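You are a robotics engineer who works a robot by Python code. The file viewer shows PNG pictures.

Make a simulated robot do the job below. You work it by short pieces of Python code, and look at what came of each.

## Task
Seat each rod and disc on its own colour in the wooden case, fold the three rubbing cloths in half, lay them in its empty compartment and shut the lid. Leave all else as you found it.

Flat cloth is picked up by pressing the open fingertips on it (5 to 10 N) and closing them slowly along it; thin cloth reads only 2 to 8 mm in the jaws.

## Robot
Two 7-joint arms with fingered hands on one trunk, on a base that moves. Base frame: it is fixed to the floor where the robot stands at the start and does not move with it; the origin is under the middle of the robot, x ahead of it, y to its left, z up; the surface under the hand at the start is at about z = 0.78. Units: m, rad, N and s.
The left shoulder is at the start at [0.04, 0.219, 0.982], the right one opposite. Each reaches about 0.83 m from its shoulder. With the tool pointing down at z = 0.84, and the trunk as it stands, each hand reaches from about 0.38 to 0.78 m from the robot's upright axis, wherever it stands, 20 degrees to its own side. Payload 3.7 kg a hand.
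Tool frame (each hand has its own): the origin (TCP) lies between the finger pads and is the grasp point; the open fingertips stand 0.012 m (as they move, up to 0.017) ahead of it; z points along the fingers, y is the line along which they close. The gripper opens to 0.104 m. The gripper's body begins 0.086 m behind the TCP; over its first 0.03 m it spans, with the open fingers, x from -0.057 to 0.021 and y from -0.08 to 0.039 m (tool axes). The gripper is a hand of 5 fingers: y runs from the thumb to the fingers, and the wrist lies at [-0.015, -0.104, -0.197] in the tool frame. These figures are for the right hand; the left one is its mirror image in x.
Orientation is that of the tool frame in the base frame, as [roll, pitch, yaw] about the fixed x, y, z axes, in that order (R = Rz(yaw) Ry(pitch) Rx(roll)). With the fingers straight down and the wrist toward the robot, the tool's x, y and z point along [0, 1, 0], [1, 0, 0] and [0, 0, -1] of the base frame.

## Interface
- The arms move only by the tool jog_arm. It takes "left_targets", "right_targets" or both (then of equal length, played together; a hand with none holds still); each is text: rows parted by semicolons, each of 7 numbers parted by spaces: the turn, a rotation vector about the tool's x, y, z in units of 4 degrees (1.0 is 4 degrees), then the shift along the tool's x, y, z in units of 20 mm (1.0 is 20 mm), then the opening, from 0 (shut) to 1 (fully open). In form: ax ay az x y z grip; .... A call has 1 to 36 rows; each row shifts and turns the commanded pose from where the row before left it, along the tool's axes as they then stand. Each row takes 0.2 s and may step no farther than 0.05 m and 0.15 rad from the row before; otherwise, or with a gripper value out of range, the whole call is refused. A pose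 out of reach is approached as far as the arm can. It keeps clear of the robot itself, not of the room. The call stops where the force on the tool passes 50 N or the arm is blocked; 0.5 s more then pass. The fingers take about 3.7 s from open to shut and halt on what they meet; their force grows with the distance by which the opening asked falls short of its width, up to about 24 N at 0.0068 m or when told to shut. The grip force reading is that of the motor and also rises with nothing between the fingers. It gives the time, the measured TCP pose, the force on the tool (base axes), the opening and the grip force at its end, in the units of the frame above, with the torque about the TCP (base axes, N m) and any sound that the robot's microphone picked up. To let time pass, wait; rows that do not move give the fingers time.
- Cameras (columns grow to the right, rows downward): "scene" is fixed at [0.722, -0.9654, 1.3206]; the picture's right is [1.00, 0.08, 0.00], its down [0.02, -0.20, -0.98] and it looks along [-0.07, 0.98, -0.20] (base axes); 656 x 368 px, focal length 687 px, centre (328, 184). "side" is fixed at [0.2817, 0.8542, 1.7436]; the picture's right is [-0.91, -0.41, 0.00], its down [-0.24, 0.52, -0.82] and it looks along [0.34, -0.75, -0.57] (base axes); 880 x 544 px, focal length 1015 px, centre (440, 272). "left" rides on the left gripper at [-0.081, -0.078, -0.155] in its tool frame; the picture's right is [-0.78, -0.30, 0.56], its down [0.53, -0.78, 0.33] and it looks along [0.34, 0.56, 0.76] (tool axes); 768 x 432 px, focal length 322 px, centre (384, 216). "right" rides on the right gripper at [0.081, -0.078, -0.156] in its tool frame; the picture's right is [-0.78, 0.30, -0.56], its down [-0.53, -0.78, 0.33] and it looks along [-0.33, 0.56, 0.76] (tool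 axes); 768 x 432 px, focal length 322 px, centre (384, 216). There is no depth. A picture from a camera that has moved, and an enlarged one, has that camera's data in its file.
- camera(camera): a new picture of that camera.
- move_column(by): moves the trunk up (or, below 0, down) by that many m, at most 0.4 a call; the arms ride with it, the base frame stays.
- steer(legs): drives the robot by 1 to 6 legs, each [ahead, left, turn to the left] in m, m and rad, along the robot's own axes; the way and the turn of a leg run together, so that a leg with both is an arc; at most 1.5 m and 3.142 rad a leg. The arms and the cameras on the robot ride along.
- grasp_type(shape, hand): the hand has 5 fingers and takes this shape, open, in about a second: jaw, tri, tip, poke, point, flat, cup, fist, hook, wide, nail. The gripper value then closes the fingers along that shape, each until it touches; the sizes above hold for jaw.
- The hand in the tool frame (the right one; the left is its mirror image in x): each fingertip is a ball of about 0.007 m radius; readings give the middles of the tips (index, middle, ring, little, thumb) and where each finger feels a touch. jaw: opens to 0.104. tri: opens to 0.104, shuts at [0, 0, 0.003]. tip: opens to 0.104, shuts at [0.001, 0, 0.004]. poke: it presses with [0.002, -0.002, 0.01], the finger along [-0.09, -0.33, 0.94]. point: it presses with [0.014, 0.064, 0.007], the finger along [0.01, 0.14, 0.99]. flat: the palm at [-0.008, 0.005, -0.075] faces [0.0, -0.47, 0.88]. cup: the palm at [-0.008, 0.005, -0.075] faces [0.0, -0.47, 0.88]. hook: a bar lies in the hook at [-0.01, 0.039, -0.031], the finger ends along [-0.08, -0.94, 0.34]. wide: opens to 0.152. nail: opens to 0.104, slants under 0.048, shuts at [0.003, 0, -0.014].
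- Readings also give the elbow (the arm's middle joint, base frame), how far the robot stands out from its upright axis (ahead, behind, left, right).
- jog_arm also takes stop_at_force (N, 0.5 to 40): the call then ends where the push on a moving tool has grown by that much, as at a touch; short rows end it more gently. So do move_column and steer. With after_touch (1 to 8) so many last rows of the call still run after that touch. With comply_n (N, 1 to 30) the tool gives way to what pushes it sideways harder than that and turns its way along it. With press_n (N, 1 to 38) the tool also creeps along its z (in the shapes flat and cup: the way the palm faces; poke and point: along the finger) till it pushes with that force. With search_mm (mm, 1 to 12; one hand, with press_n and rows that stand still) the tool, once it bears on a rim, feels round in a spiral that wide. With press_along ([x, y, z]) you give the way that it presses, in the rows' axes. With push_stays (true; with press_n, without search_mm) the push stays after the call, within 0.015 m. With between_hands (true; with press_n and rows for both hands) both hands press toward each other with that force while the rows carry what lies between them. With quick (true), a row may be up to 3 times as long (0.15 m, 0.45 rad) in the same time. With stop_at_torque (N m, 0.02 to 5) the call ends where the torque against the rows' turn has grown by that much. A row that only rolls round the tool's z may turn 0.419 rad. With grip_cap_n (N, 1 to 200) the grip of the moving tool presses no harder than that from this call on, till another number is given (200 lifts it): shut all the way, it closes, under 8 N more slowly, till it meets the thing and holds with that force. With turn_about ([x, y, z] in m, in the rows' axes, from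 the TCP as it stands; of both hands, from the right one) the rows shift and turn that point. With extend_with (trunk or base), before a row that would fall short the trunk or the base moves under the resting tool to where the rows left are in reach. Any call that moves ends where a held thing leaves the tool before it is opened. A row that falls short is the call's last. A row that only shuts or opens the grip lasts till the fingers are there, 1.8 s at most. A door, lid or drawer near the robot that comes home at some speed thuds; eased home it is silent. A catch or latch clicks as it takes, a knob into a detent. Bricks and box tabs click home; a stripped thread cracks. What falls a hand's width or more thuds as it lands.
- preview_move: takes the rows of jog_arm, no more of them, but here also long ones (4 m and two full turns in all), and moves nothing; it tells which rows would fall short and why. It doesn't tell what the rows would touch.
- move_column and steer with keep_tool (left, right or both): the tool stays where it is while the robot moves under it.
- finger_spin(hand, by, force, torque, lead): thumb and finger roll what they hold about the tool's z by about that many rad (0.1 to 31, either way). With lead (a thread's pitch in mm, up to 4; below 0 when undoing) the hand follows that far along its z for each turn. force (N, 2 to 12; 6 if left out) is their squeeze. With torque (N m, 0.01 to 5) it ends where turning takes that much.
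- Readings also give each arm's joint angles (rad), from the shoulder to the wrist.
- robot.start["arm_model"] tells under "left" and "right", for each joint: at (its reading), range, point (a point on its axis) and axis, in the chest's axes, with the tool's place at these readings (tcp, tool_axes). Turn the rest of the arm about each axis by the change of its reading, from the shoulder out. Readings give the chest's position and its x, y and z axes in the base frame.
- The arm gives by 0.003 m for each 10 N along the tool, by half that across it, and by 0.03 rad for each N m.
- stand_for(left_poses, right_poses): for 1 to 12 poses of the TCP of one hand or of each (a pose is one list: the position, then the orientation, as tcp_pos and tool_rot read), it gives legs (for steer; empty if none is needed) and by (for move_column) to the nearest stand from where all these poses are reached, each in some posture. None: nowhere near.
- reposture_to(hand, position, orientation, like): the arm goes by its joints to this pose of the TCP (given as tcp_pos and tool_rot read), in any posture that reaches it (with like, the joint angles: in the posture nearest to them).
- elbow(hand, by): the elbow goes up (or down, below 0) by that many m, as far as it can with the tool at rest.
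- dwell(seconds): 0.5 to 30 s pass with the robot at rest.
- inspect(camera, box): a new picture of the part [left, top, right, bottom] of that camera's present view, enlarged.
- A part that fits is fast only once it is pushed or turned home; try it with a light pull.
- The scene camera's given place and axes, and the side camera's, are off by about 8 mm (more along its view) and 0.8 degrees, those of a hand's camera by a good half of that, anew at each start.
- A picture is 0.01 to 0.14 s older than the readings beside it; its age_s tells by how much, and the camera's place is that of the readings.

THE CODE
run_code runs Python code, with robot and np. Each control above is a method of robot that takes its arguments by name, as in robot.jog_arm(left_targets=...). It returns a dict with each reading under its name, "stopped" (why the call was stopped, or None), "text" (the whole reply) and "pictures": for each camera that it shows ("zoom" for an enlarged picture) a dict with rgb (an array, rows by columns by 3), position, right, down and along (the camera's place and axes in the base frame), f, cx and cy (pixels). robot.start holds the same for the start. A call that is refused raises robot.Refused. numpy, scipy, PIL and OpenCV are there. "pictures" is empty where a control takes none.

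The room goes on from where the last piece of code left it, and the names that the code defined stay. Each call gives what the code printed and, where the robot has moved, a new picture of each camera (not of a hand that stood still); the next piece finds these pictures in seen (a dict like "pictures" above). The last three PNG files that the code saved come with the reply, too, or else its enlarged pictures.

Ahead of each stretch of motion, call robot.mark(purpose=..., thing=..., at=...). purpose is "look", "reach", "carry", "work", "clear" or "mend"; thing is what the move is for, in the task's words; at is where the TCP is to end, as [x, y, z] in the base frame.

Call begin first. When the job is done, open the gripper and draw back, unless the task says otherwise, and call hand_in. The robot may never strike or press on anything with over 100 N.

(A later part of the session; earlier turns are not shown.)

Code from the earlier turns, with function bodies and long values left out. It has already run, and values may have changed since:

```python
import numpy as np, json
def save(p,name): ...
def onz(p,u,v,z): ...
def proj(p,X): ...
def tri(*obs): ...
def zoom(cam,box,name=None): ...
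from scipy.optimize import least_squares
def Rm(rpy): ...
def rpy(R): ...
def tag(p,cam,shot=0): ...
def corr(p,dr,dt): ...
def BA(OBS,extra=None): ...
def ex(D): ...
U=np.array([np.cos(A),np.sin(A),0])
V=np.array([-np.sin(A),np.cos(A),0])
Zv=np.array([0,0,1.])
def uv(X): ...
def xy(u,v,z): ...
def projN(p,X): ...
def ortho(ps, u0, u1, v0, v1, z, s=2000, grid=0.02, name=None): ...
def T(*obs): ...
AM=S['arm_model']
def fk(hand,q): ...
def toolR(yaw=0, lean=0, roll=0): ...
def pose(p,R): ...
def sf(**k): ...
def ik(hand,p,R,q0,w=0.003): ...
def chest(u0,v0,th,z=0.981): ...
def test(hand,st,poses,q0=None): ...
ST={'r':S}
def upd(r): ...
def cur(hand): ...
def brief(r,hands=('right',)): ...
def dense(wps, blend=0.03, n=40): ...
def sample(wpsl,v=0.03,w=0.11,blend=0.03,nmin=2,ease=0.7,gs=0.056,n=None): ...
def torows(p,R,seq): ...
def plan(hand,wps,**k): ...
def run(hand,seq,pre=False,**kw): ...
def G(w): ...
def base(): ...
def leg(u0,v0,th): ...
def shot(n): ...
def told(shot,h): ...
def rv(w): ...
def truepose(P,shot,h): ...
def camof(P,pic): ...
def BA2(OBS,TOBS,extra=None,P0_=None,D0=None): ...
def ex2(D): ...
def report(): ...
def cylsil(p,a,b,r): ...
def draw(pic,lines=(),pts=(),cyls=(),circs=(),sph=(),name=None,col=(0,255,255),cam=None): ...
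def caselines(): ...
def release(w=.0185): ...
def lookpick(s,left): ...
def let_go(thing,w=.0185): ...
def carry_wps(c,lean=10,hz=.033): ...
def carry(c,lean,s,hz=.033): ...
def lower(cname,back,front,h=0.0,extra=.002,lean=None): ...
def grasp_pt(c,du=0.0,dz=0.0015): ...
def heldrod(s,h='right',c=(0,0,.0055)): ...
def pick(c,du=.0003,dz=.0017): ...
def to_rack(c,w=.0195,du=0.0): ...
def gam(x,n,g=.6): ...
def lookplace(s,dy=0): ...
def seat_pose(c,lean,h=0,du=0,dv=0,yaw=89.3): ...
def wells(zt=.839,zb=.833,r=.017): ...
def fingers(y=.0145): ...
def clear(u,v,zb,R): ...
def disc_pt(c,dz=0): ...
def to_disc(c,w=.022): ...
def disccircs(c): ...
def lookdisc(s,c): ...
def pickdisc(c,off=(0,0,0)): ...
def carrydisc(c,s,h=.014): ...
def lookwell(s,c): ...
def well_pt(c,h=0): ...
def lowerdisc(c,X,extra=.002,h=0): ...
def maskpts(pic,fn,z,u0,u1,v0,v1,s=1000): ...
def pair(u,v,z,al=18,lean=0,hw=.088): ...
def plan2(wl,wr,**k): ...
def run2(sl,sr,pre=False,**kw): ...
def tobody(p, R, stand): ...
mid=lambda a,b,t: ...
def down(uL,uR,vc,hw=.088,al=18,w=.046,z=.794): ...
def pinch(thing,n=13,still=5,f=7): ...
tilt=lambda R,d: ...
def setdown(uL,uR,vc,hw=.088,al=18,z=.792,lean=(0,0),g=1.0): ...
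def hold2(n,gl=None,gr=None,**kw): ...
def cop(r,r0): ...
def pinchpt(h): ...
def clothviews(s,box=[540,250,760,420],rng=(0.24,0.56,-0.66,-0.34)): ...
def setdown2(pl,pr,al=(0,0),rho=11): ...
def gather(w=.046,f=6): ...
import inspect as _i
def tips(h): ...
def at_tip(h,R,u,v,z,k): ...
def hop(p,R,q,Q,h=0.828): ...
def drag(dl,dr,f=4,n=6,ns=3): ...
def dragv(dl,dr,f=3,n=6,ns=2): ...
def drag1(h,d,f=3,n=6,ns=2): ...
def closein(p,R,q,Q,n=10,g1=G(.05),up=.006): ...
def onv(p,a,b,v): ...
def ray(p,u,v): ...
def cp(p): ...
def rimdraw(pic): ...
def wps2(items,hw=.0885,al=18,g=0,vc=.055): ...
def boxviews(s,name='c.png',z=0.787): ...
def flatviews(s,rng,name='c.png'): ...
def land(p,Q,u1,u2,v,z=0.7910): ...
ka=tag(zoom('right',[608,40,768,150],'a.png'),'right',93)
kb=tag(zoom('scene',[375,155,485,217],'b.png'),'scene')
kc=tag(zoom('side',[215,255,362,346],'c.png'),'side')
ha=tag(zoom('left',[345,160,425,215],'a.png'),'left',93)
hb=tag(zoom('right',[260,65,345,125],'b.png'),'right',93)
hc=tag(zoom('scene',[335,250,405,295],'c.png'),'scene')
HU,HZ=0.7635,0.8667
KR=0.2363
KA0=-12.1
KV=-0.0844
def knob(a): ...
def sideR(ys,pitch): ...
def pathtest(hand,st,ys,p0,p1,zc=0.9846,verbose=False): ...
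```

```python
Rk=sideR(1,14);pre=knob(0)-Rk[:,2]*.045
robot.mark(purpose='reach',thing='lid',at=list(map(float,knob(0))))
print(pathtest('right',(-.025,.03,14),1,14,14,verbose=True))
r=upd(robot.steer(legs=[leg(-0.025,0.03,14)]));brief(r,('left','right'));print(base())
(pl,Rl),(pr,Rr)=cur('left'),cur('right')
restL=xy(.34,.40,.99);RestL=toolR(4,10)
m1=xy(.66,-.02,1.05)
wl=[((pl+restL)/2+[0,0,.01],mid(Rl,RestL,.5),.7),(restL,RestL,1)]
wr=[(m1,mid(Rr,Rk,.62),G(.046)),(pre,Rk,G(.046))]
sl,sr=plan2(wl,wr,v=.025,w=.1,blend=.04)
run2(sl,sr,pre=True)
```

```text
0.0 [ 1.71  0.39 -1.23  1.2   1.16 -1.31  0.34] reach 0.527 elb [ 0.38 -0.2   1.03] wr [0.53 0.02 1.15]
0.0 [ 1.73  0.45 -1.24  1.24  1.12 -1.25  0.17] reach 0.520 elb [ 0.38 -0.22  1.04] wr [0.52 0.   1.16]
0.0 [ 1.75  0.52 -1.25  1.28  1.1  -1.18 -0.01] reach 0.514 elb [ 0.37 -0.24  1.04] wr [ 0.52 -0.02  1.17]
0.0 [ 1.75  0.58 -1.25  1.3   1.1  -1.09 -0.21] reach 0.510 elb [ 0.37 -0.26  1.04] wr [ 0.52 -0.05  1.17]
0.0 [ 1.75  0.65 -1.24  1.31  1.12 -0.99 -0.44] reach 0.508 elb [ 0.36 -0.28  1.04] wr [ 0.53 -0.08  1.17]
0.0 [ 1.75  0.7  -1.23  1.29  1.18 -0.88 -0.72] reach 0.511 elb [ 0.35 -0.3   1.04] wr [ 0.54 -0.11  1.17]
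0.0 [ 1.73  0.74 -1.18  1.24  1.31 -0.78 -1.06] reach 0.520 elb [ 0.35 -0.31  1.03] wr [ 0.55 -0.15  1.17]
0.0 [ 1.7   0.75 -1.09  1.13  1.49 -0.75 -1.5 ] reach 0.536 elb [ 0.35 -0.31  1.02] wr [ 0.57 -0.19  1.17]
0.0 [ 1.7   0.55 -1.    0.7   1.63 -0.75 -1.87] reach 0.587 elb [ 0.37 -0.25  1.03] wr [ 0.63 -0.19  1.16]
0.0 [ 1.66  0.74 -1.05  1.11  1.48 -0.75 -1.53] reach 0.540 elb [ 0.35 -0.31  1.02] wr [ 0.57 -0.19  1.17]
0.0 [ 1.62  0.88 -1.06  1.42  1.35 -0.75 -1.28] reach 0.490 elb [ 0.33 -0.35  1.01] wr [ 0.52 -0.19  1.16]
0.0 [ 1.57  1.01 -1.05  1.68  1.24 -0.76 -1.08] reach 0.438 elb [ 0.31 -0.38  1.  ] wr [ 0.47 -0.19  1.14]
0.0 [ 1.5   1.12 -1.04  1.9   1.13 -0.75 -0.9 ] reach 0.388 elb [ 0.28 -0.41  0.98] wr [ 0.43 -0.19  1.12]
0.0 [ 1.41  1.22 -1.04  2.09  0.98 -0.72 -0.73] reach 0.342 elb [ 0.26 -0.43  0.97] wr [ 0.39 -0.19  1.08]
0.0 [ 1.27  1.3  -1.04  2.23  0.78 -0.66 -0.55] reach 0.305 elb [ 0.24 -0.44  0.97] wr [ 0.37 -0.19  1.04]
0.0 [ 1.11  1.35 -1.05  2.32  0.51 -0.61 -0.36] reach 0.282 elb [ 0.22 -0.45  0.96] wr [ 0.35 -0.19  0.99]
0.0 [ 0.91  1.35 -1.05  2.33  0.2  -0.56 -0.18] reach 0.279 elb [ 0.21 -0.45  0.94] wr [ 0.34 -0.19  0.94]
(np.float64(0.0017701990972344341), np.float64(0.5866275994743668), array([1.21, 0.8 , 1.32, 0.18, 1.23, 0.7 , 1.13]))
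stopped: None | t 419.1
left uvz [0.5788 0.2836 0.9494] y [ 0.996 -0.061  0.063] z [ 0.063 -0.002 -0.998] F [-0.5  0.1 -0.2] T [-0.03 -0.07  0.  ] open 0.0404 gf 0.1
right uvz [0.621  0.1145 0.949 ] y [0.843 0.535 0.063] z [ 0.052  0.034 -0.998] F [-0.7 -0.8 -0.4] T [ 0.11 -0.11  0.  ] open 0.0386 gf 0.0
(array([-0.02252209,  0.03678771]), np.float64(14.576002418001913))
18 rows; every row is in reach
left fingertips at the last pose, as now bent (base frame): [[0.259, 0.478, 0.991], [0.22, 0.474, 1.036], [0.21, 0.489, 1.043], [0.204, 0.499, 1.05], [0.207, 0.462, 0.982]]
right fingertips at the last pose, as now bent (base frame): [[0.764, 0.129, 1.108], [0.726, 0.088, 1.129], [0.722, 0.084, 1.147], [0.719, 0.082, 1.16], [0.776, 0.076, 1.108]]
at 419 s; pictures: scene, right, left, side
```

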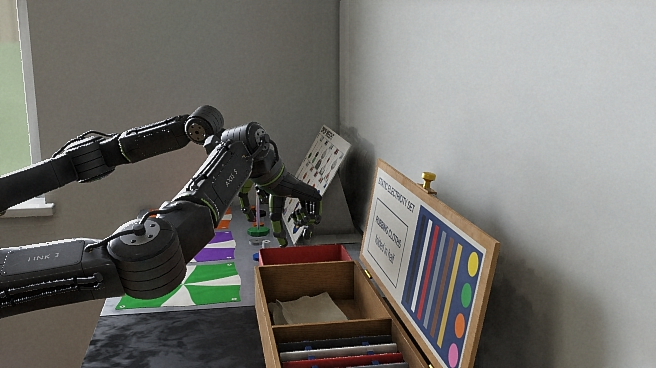

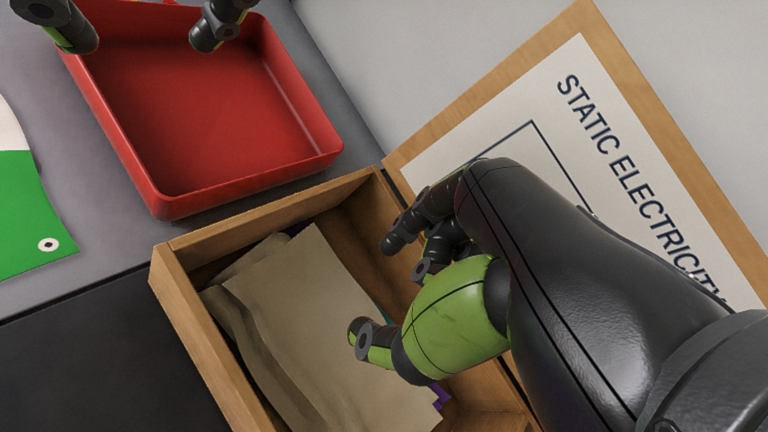

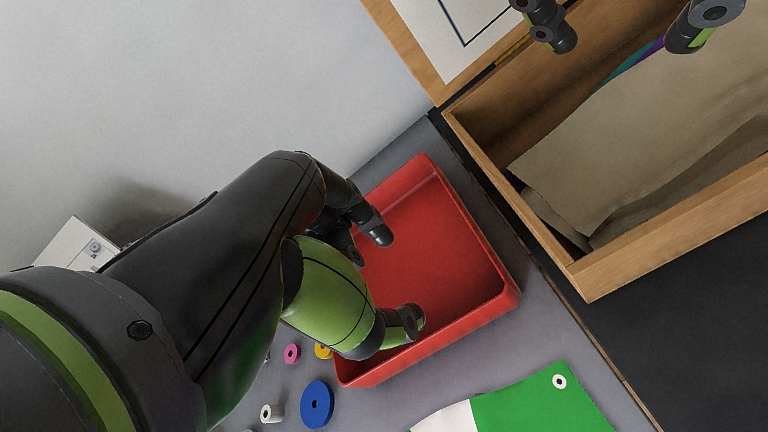

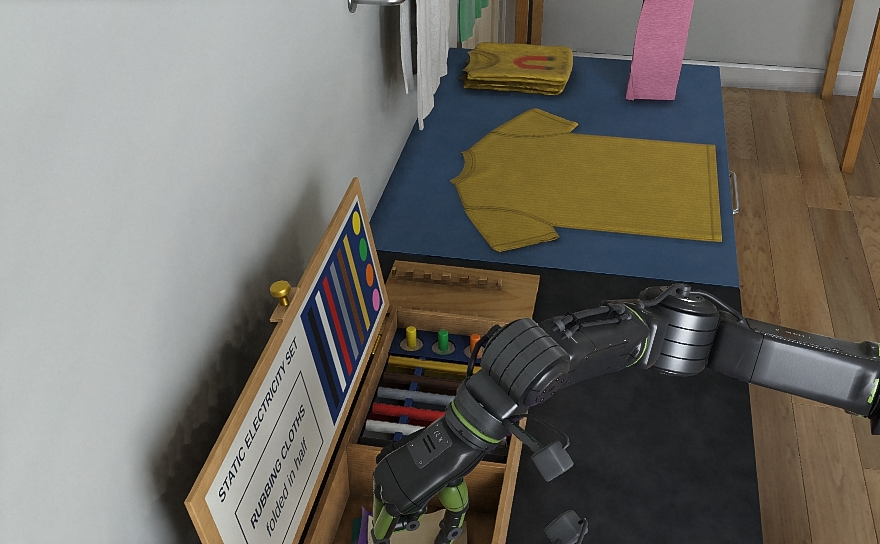

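```python
r=run2(sl,sr)
shot(94)
print([t.round(4) for t in tips('right')])
ka=tag(zoom('right',[290,170,500,380],'a.png'),'right',94);kb=tag(zoom('scene',[365,145,475,207],'b.png'),'scene');kc=tag(zoom('side',[245,245,392,336],'c.png'),'side')
```

```text
stopped: None | t 423.2
left uvz [0.3392 0.3999 0.9894] y [0.981 0.072 0.178] z [ 0.178  0.008 -0.984] F [-0.4  0.3  0. ] T [-0.03 -0.05 -0.03] open 0.0946 gf 0.1
right uvz [ 0.7686 -0.0852  1.1087] y [0. 1. 0.] z [ 0.97  -0.    -0.244] F [-0.8 -0.1 -0.3] T [ 0.02 -0.04 -0.06] open 0.0437 gf 0.0
   left joints allow a turn about the tool's z of: [3.316, -2.618]
   right joints allow a turn about the tool's z of: [4.363, -2.094]
[array([ 0.7727, -0.0564,  1.1083]), array([ 0.771 , -0.116 ,  1.1076])]
at 424 s; pictures: scene, right, left, side, a.png, b.png, c.png
```

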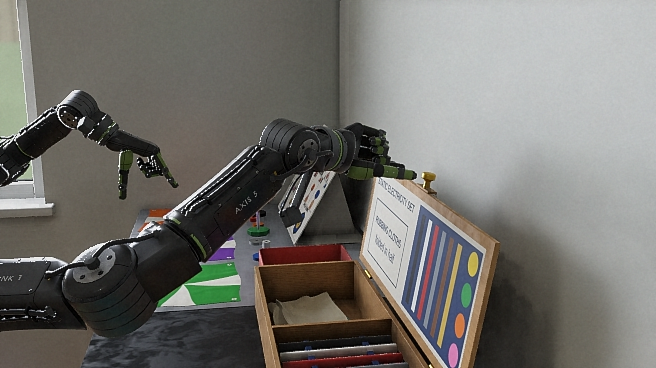

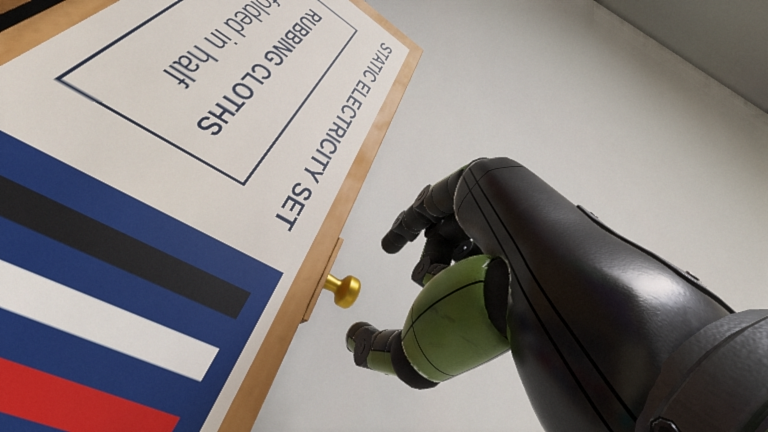

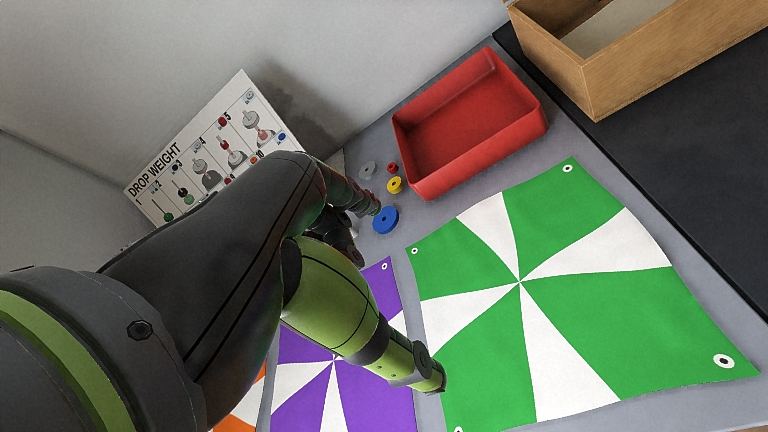

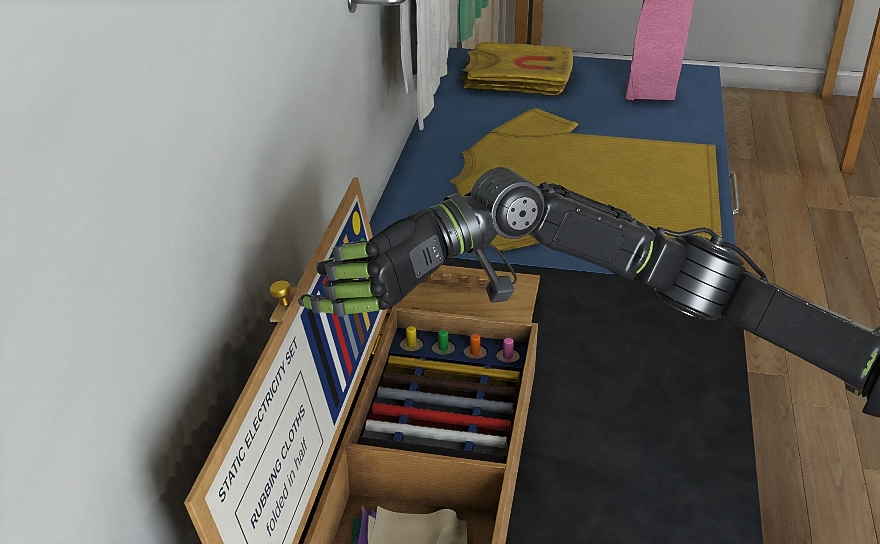

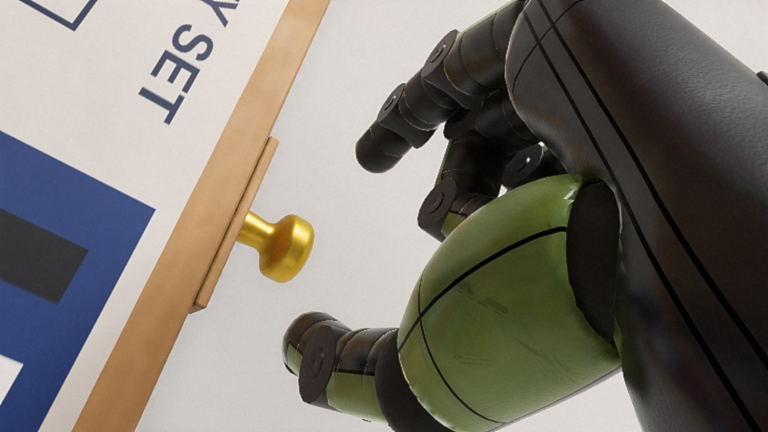

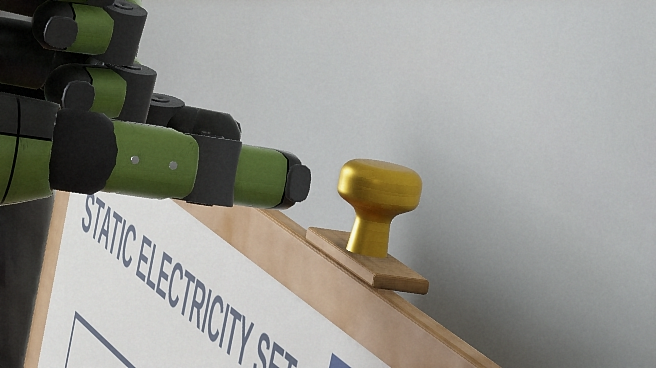

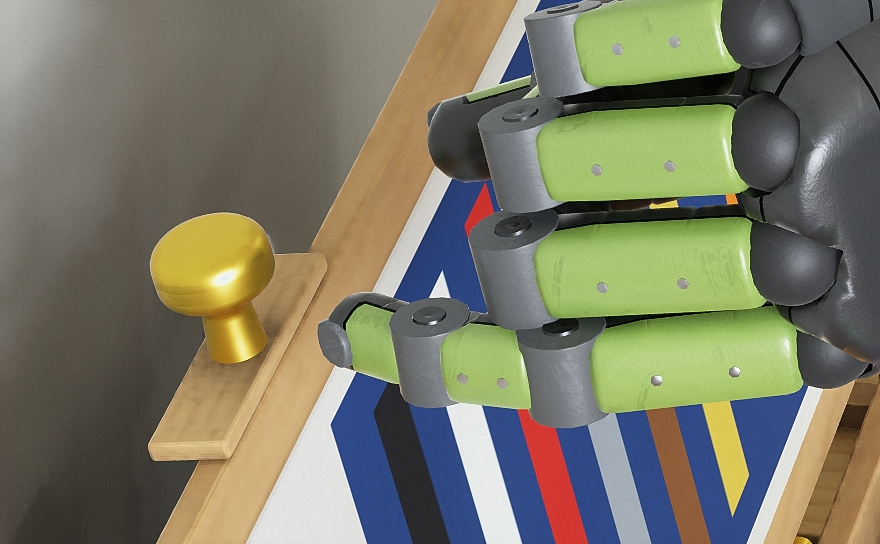

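```python
p,R=cur('right');f=np.array(ST['r']['right_fingertips']);ti,tt=p+R@f[0],p+R@f[4]
for pic,nm in((ka,'a.png'),(kb,'b.png'),(kc,'c.png')):
    draw(pic,sph=[(ti,.007),(tt,.007),(knob(0),.0113)],name=nm)
    q=cp(pic);print(nm,proj(q,ti).round(),proj(q,tt).round(),proj(q,knob(0)).round())
```

```text
a.png [376. 154.] [309. 345.] [279. 258.]
b.png [204. 133.] [261. 179.] [378. 185.]
c.png [376. 332.] [479. 146.] [211. 264.]
at 424 s; pictures: a.png, b.png, c.png
```

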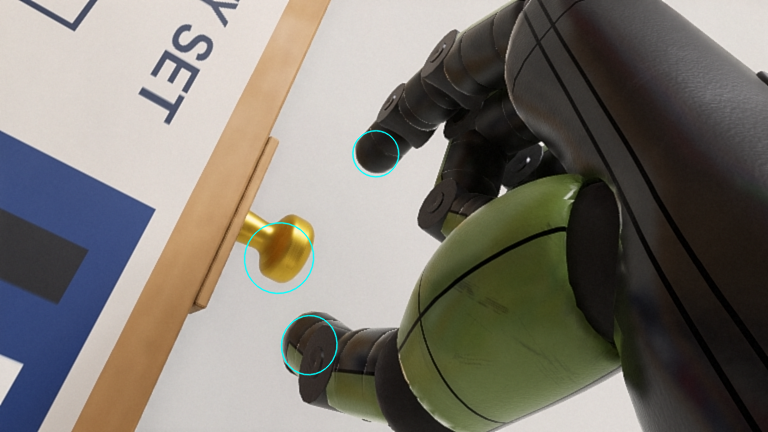

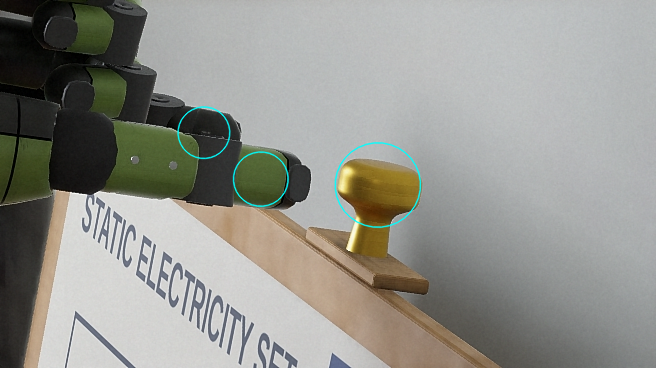

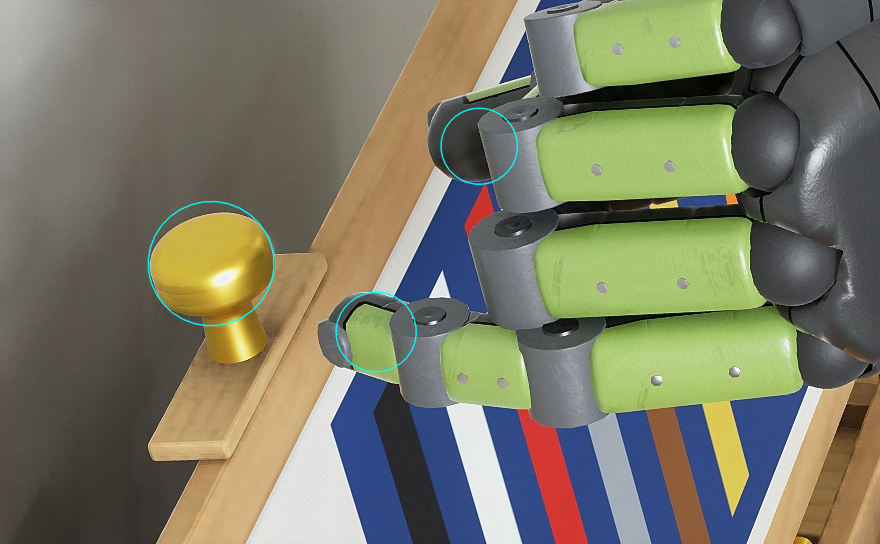

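```python
qa,qb,qc=cp(ka),cp(kb),cp(kc)
def res_(d): return np.r_[(proj(qa,knob(0)-d)-[286,248])/2,(proj(qb,tt+d)-[273,178])/3,(proj(qb,ti+d)-[213,133])/4,(proj(qc,tt+d)-[466,143])/4,(proj(qc,ti+d)-[368,333])/4]
s_=least_squares(res_,np.zeros(3),x_scale=.001);DK=s_.x;print(uv(DK).round(4),s_.fun.round(1))
```

```text
[ 0.0026 -0.0019 -0.0005] [-0.6  1.4 -0.   1.4  0.6  0.6  0.6 -0.5 -0.7 -1.7]
at 424 s; pictures: none, as the robot has not moved
```

```python
KT=np.array([0,-.001,.003])
def ktcp(a,R=Rk): return knob(a)-DK-R@KT
seq=plan('right',[(ktcp(0),Rk,G(.038))],v=.012)
r=run('right',seq)
shot(95);print([t.round(4) for t in tips('right')])
kb=tag(zoom('scene',[375,145,485,207],'b.png'),'scene');ka=tag(zoom('right',[310,200,470,360],'a.png'),'right',95)
```

```text
stopped: None | t 427.5
right uvz [ 0.8074 -0.0806  1.0998] y [-0.  1. -0.] z [ 0.971  0.    -0.238] F [-0.9 -0.6 -0.6] T [ 0.08 -0.07  0.  ] open 0.0374 gf 0.0
   right joints allow a turn about the tool's z of: [0.524, -0.524]
[array([ 0.8119, -0.055 ,  1.0987]), array([ 0.8106, -0.1077,  1.0993])]
at 428 s; pictures: scene, right, side, b.png, a.png
```

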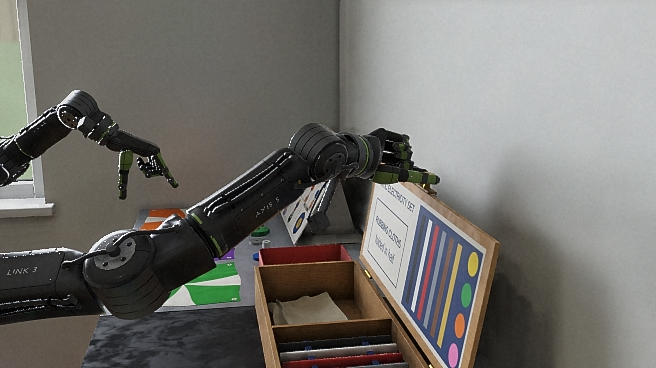

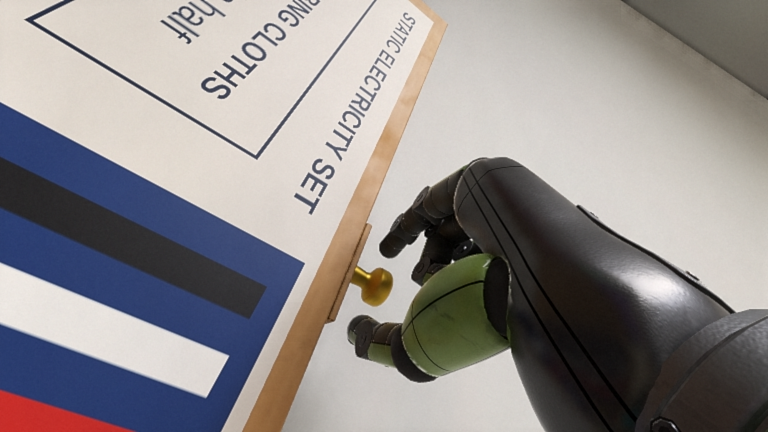

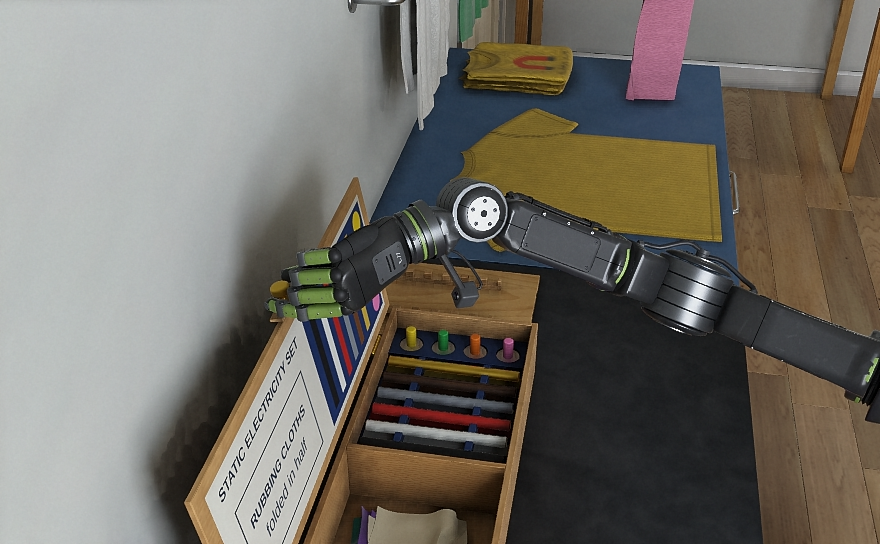

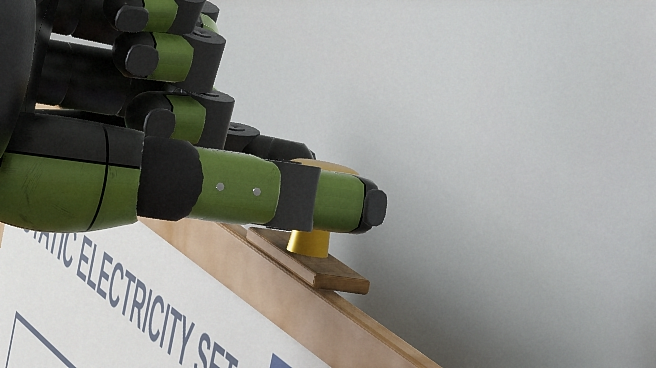

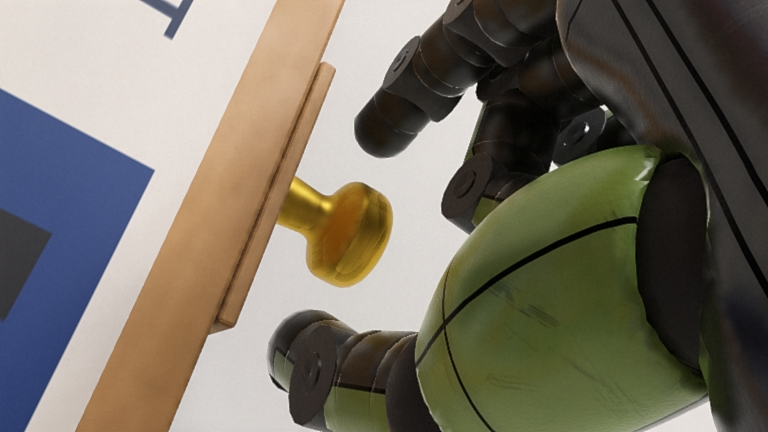

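```python
p,R=cur('right')
robot.mark(purpose='work',thing='lid',at=list(map(float,ktcp(100))))
r=run('right',[(p,R,0)]*3,grip_cap_n=14)
print([t.round(4) for t in tips('right')],r['right_fingertips'][0],r['right_fingertips'][4])
shot(96)
kb=tag(zoom('scene',[375,145,485,207],'b.png'),'scene');ka=tag(zoom('right',[310,200,470,360],'a.png'),'right',96)
```

```text
stopped: None | t 430.7
right uvz [ 0.8074 -0.0811  1.0997] y [-0.  1. -0.] z [ 0.972  0.    -0.237] F [-1.1 -1.3  0.3] T [ 0.04 -0.05 -0.05] open 0.0165 gf 9.3
   right_touch: [[0.0016, 0.0098, 0.0039], -, -, -, [0.001, -0.0116, 0.0053]]
   right joints allow a turn about the tool's z of: [0.524, -0.524]
[array([ 0.8114, -0.0671,  1.0974]), array([ 0.8105, -0.0984,  1.0996])] [0.0013, 0.014, 0.0045] [-0.0006, -0.0173, 0.0031]
at 431 s; pictures: scene, right, side, b.png, a.png
```

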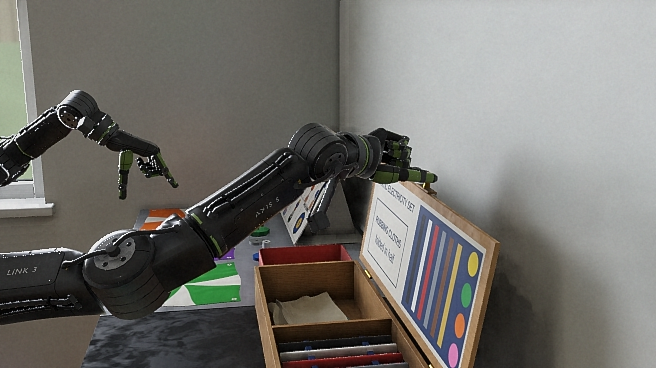

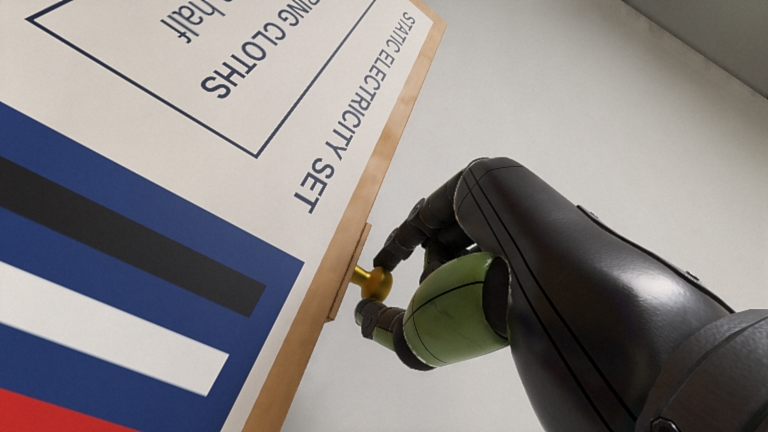

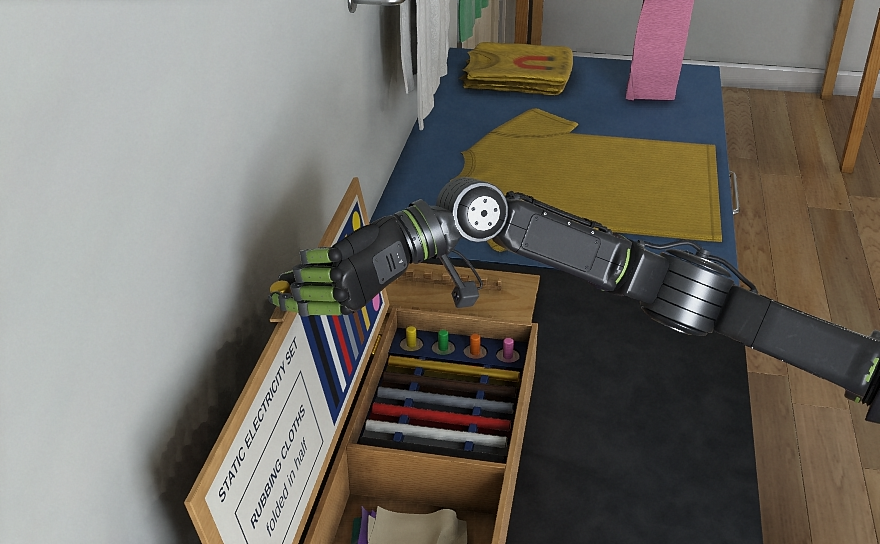

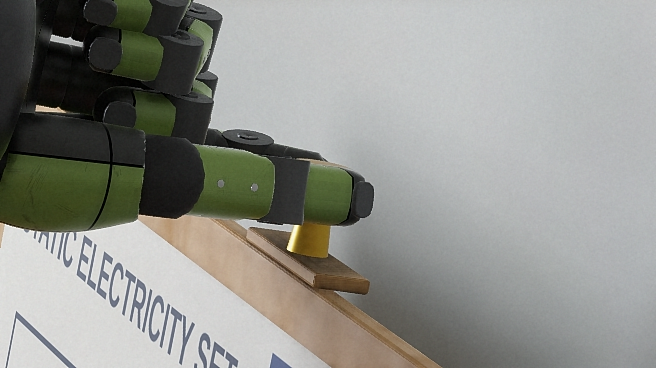

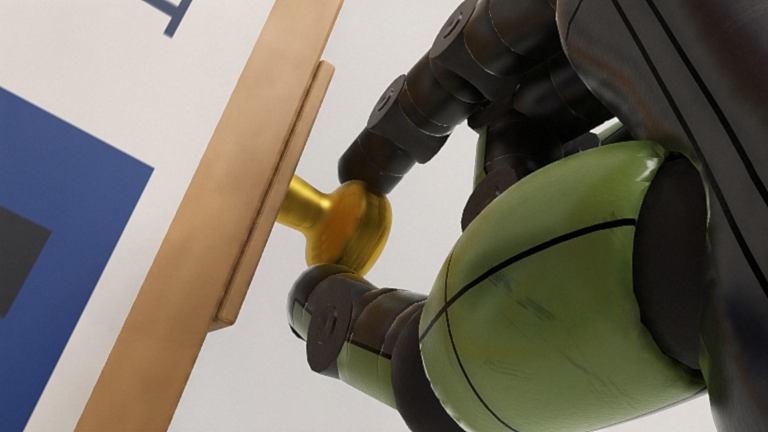

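```python
p0,R0_=cur('right');OFF=p0-knob(0)
def arc(As): return [(knob(a)+OFF,R0_,0) for a in As]
As=[.8,2.5,5,8.5,12.5,17,21.5,26,30.5,35,39.5,43.5,47,49,50]
run('right',arc(As),pre=True)
r=run('right',arc(As))
print([t.round(4) for t in tips('right')],r['right_fingertips'][0],r['right_fingertips'][4])
shot(97)
kb=tag(zoom('scene',[250,150,420,246],'b.png'),'scene');ka=tag(zoom('right',[310,200,470,360],'a.png'),'right',97)
```

```text
15 rows; every row is in reach
right fingertips at the last pose, as now bent (base frame): [[0.615, 0.083, 1.054], [0.562, 0.052, 1.077], [0.56, 0.05, 1.095], [0.558, 0.049, 1.108], [0.621, 0.054, 1.054]]
stopped: None | t 436.6
right uvz [ 0.6113 -0.0821  1.0553] y [-0.     1.     0.002] z [ 0.972  0.001 -0.237] F [-1.7 -2.6 -0.7] T [ 0.05 -0.12 -0.02] open 0.0162 gf 13.9
   right_touch: [[0.0014, 0.0084, 0.0051], -, -, -, [0.0012, -0.0114, 0.0039]]
   right joints allow a turn about the tool's z of: [4.538, -3.491]
[array([ 0.6134, -0.0682,  1.0531]), array([ 0.614 , -0.0982,  1.0541])] [0.0017, 0.0138, 0.0026] [0.0005, -0.0162, 0.0029]
at 437 s; pictures: scene, right, side, b.png, a.png
```

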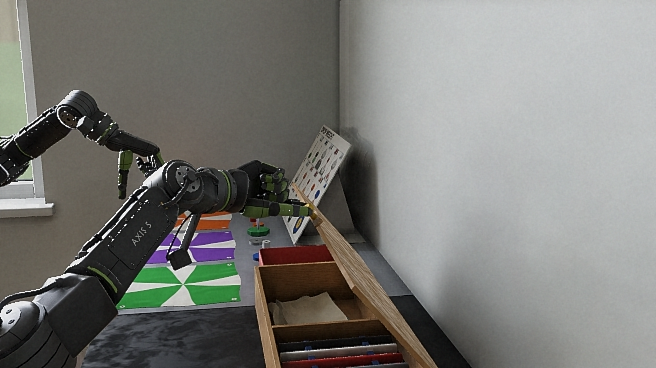

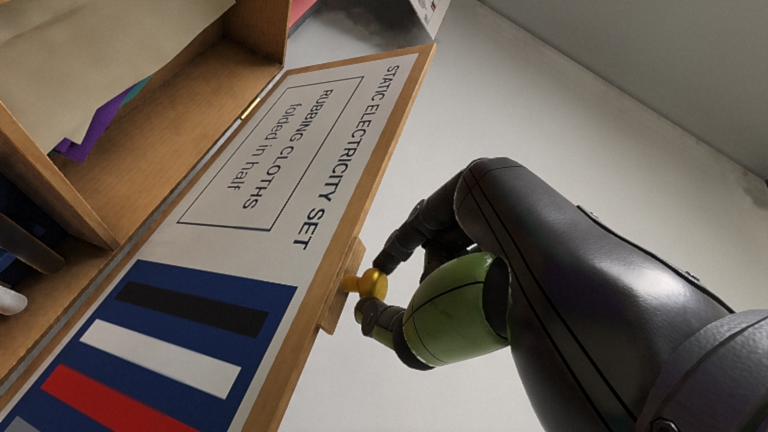

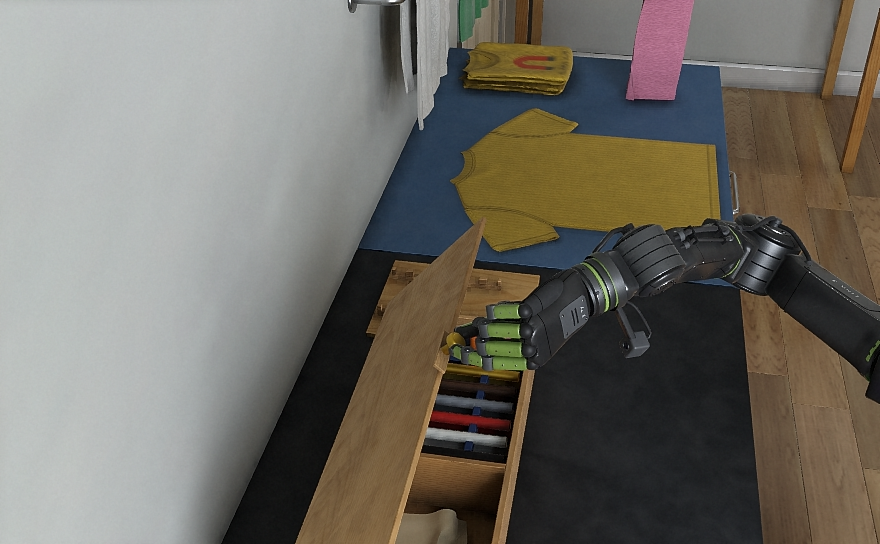

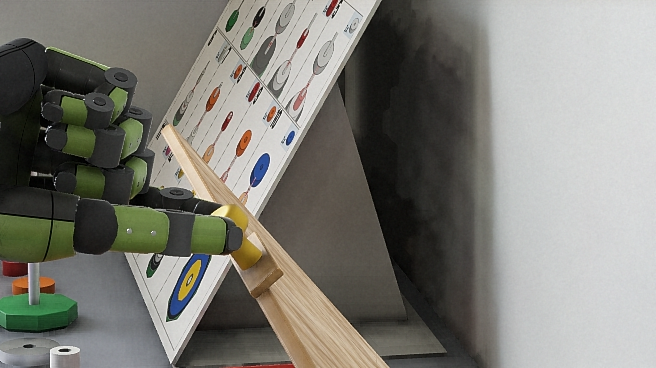

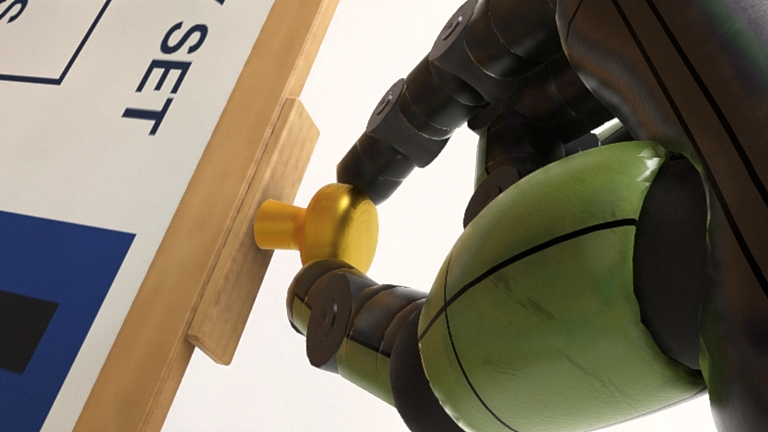

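```python
r=run('right',arc([51,53.5,57,61.5,66,70.5,75,79.5,83.5,87,90,92,93.5]))
print(r['right_fingertips'][0],r['right_fingertips'][4])
if r['stopped'] is None and r['right_grasp_force']>8:
    r=run('right',arc([94.5,95.5,96.5,97.4,98.2,98.9,99.5,100,100.5]),stop_at_force=3)
print([t.round(4) for t in tips('right')],r['right_fingertips'][0],r['right_fingertips'][4])
shot(98)
kb=tag(zoom('scene',[230,250,420,368],'b.png'),'scene');ka=tag(zoom('right',[230,130,500,400],'a.png'),'right',98)
```

```text
stopped: None | t 442.2
right uvz [ 0.5224 -0.0819  0.9036] y [ 0.006  1.    -0.   ] z [ 0.971 -0.005 -0.24 ] F [-4.2 -4.4 -1.4] T [ 0.06 -0.1  -0.07] open 0.0176 gf 13.4
   right_touch: [[-0.0001, 0.0076, 0.0034], -, -, -, [-0.0004, -0.0127, 0.0036]]
   right joints allow a turn about the tool's z of: [4.014, -3.491]
[0.001, 0.0112, 0.0033] [0.0005, -0.0162, 0.0029]
stopped: stopped in row 5 (right hand): the force on the tool changed by as much as was asked; the commanded pose now lies on the row's line, as far along as the tool got | t 443.8
right uvz [ 0.52   -0.0821  0.8892] y [-0.004  1.     0.002] z [ 0.971  0.005 -0.238] F [-2.6 -4.  -2.3] T [ 0.06 -0.09 -0.05] open 0.0158 gf 13.7
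   right_touch: [[0.0006, 0.0063, 0.0045], -, -, -, [0.0003, -0.0113, 0.0041]]
   right joints allow a turn about the tool's z of: [4.014, -3.316]
   stopped in row 5 (right hand): the force on the tool changed by as much as was asked; the commanded pose now lies on the row's line, as far along as the tool got
[array([ 0.5215, -0.0699,  0.8873]), array([ 0.5228, -0.0983,  0.888 ])] [0.0015, 0.0122, 0.002] [0.0005, -0.0162, 0.0029]
at 444 s; pictures: scene, right, side, b.png, a.png
```

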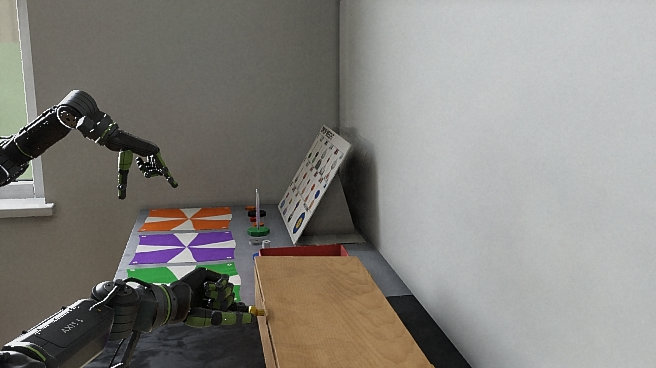

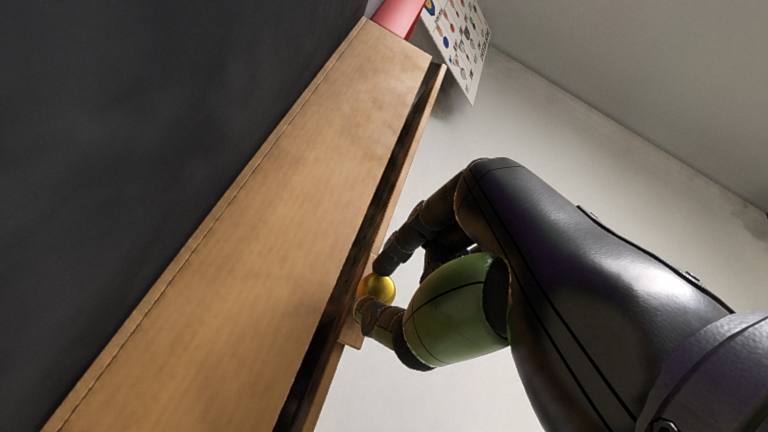

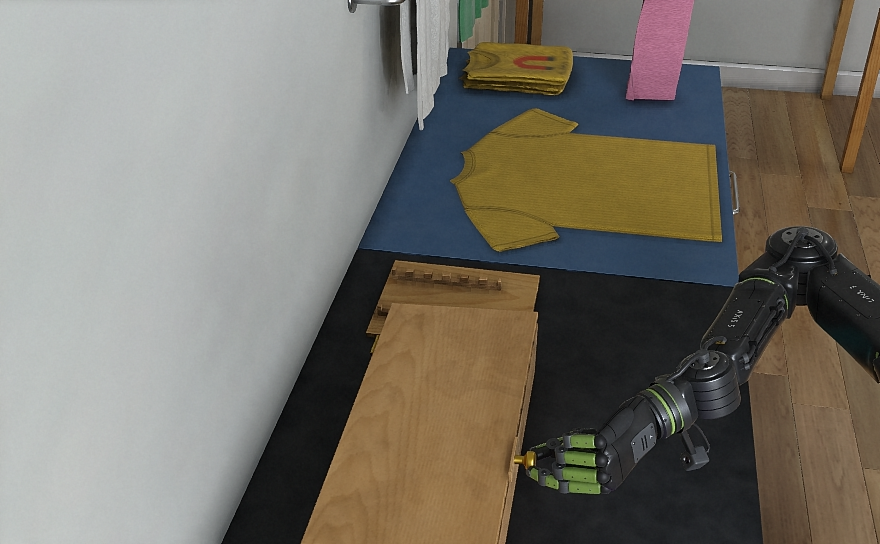

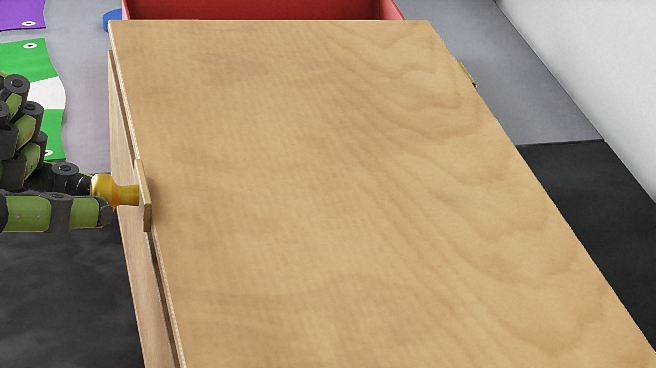

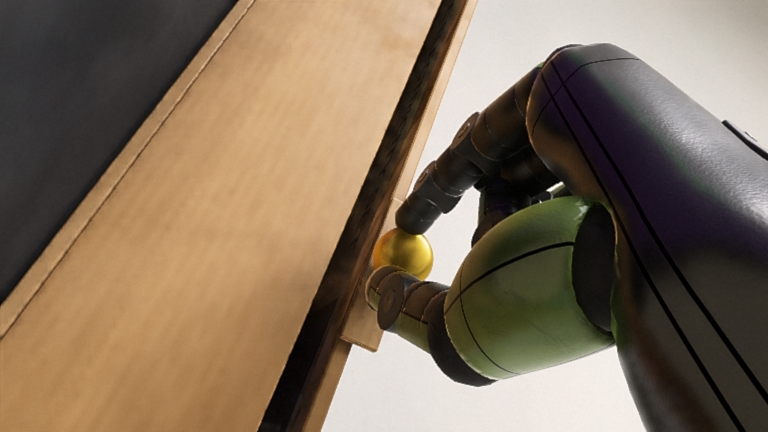

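```python
p,R=cur('right')
q=knob(100.2)+OFF-.001*U-.0018*V
print(uv(p),uv(q))
ts=np.array([.2,.4,.58,.73,.85,.94,1,1,1])
r=run('right',[(p+(q-p)*t,R0_,0) for t in ts],stop_at_force=8)
print([t.round(4) for t in tips('right')],r['right_fingertips'][0],r['right_fingertips'][4])
shot(99)
kb=tag(zoom('scene',[230,250,420,368],'b.png'),'scene');ka=tag(zoom('right',[230,0,520,400],'a.png'),'right',99)
```

```text
[ 0.5199991  -0.08212322  0.8892    ] [ 0.5206508  -0.08292463  0.87648439]
stopped: None | t 448.3
right uvz [ 0.5195 -0.0829  0.8776] y [-0.005  1.     0.003] z [ 0.971  0.006 -0.238] F [-5.2 -2.8 -1.6] T [ 0.06 -0.06 -0.02] open 0.0152 gf 14.5
   right_touch: [[-0.0002, 0.0077, 0.003], -, -, -, [-0.0018, -0.0106, 0.0045]]
   right joints allow a turn about the tool's z of: [4.189, -3.316]
[array([ 0.521 , -0.0707,  0.8757]), array([ 0.5221, -0.0993,  0.8765])] [0.0015, 0.0122, 0.002] [0.0004, -0.0164, 0.0027]
at 449 s; pictures: scene, right, side, b.png, a.png
```

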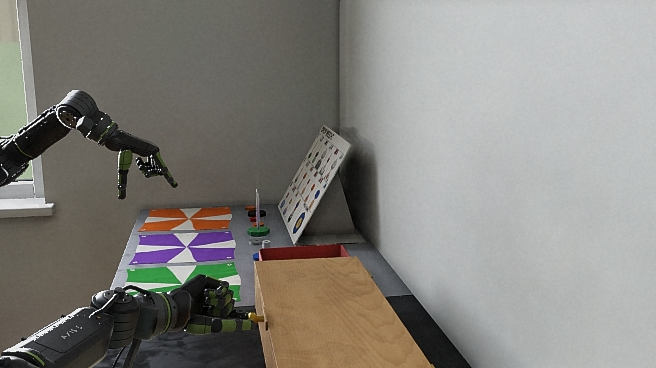

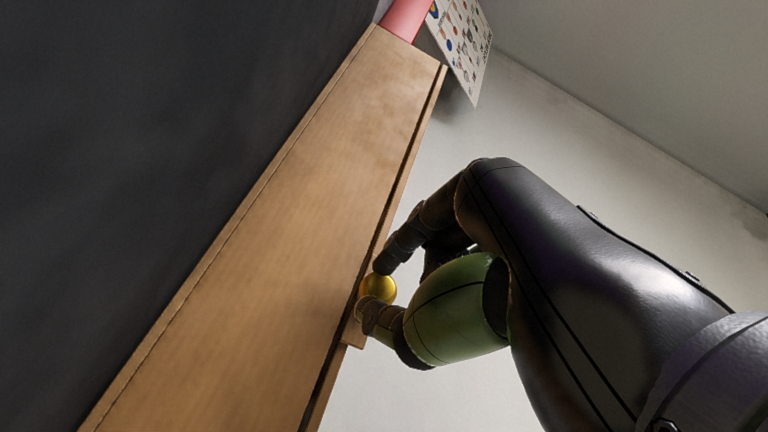

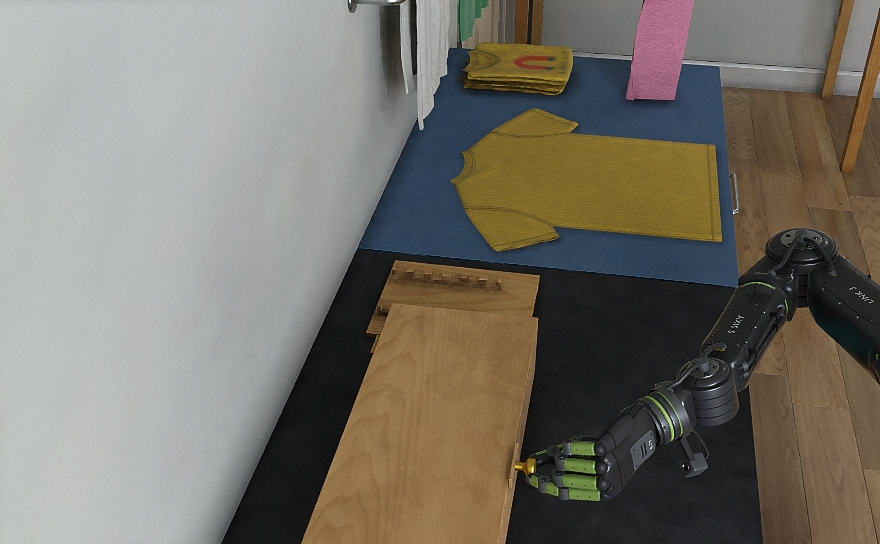

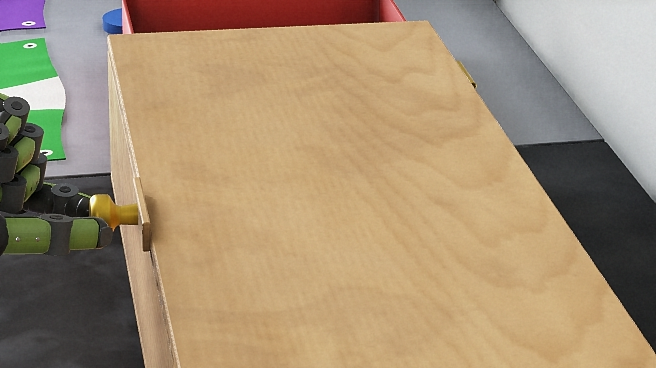

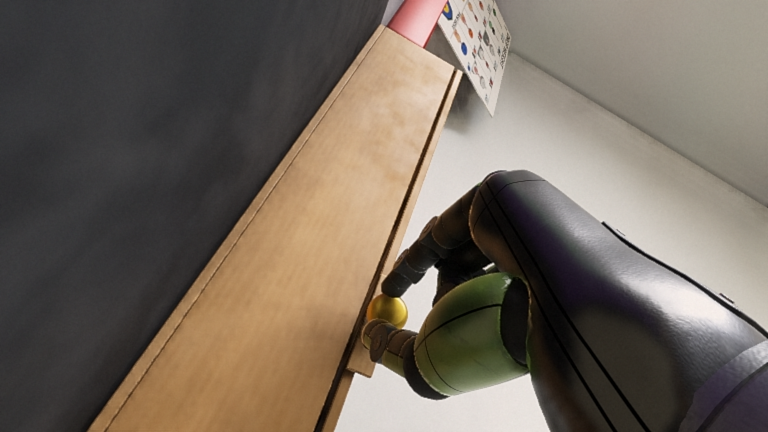

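```python
p,R=cur('right')
q=p-.0052*Zv-.0005*U
ts=np.array([.35,.65,.87,1,1,1])
r=run('right',[(p+(q-p)*t,R0_,0) for t in ts],stop_at_force=8)
print([t.round(4) for t in tips('right')],r['right_fingertips'][0],r['right_fingertips'][4])
shot(100)
ka=tag(zoom('right',[290,30,480,230],'a.png'),'right',100)
```

```text
stopped: None | t 452.3
right uvz [ 0.5192 -0.0832  0.8733] y [ 0.001  1.    -0.003] z [ 0.973 -0.002 -0.233] F [-3.4 -3.5  0.1] T [ 0.08 -0.06  0.02] open 0.015 gf 14.1
   right_touch: [[-0.0011, 0.0081, 0.0035], -, -, -, [-0.0007, -0.0116, 0.0034]]
   right joints allow a turn about the tool's z of: [4.189, -3.316]
[array([ 0.5208, -0.071 ,  0.8713]), array([ 0.5219, -0.0983,  0.8728])] [0.0015, 0.0122, 0.002] [-0.0001, -0.0151, 0.0027]
at 453 s; pictures: scene, right, side, a.png
```

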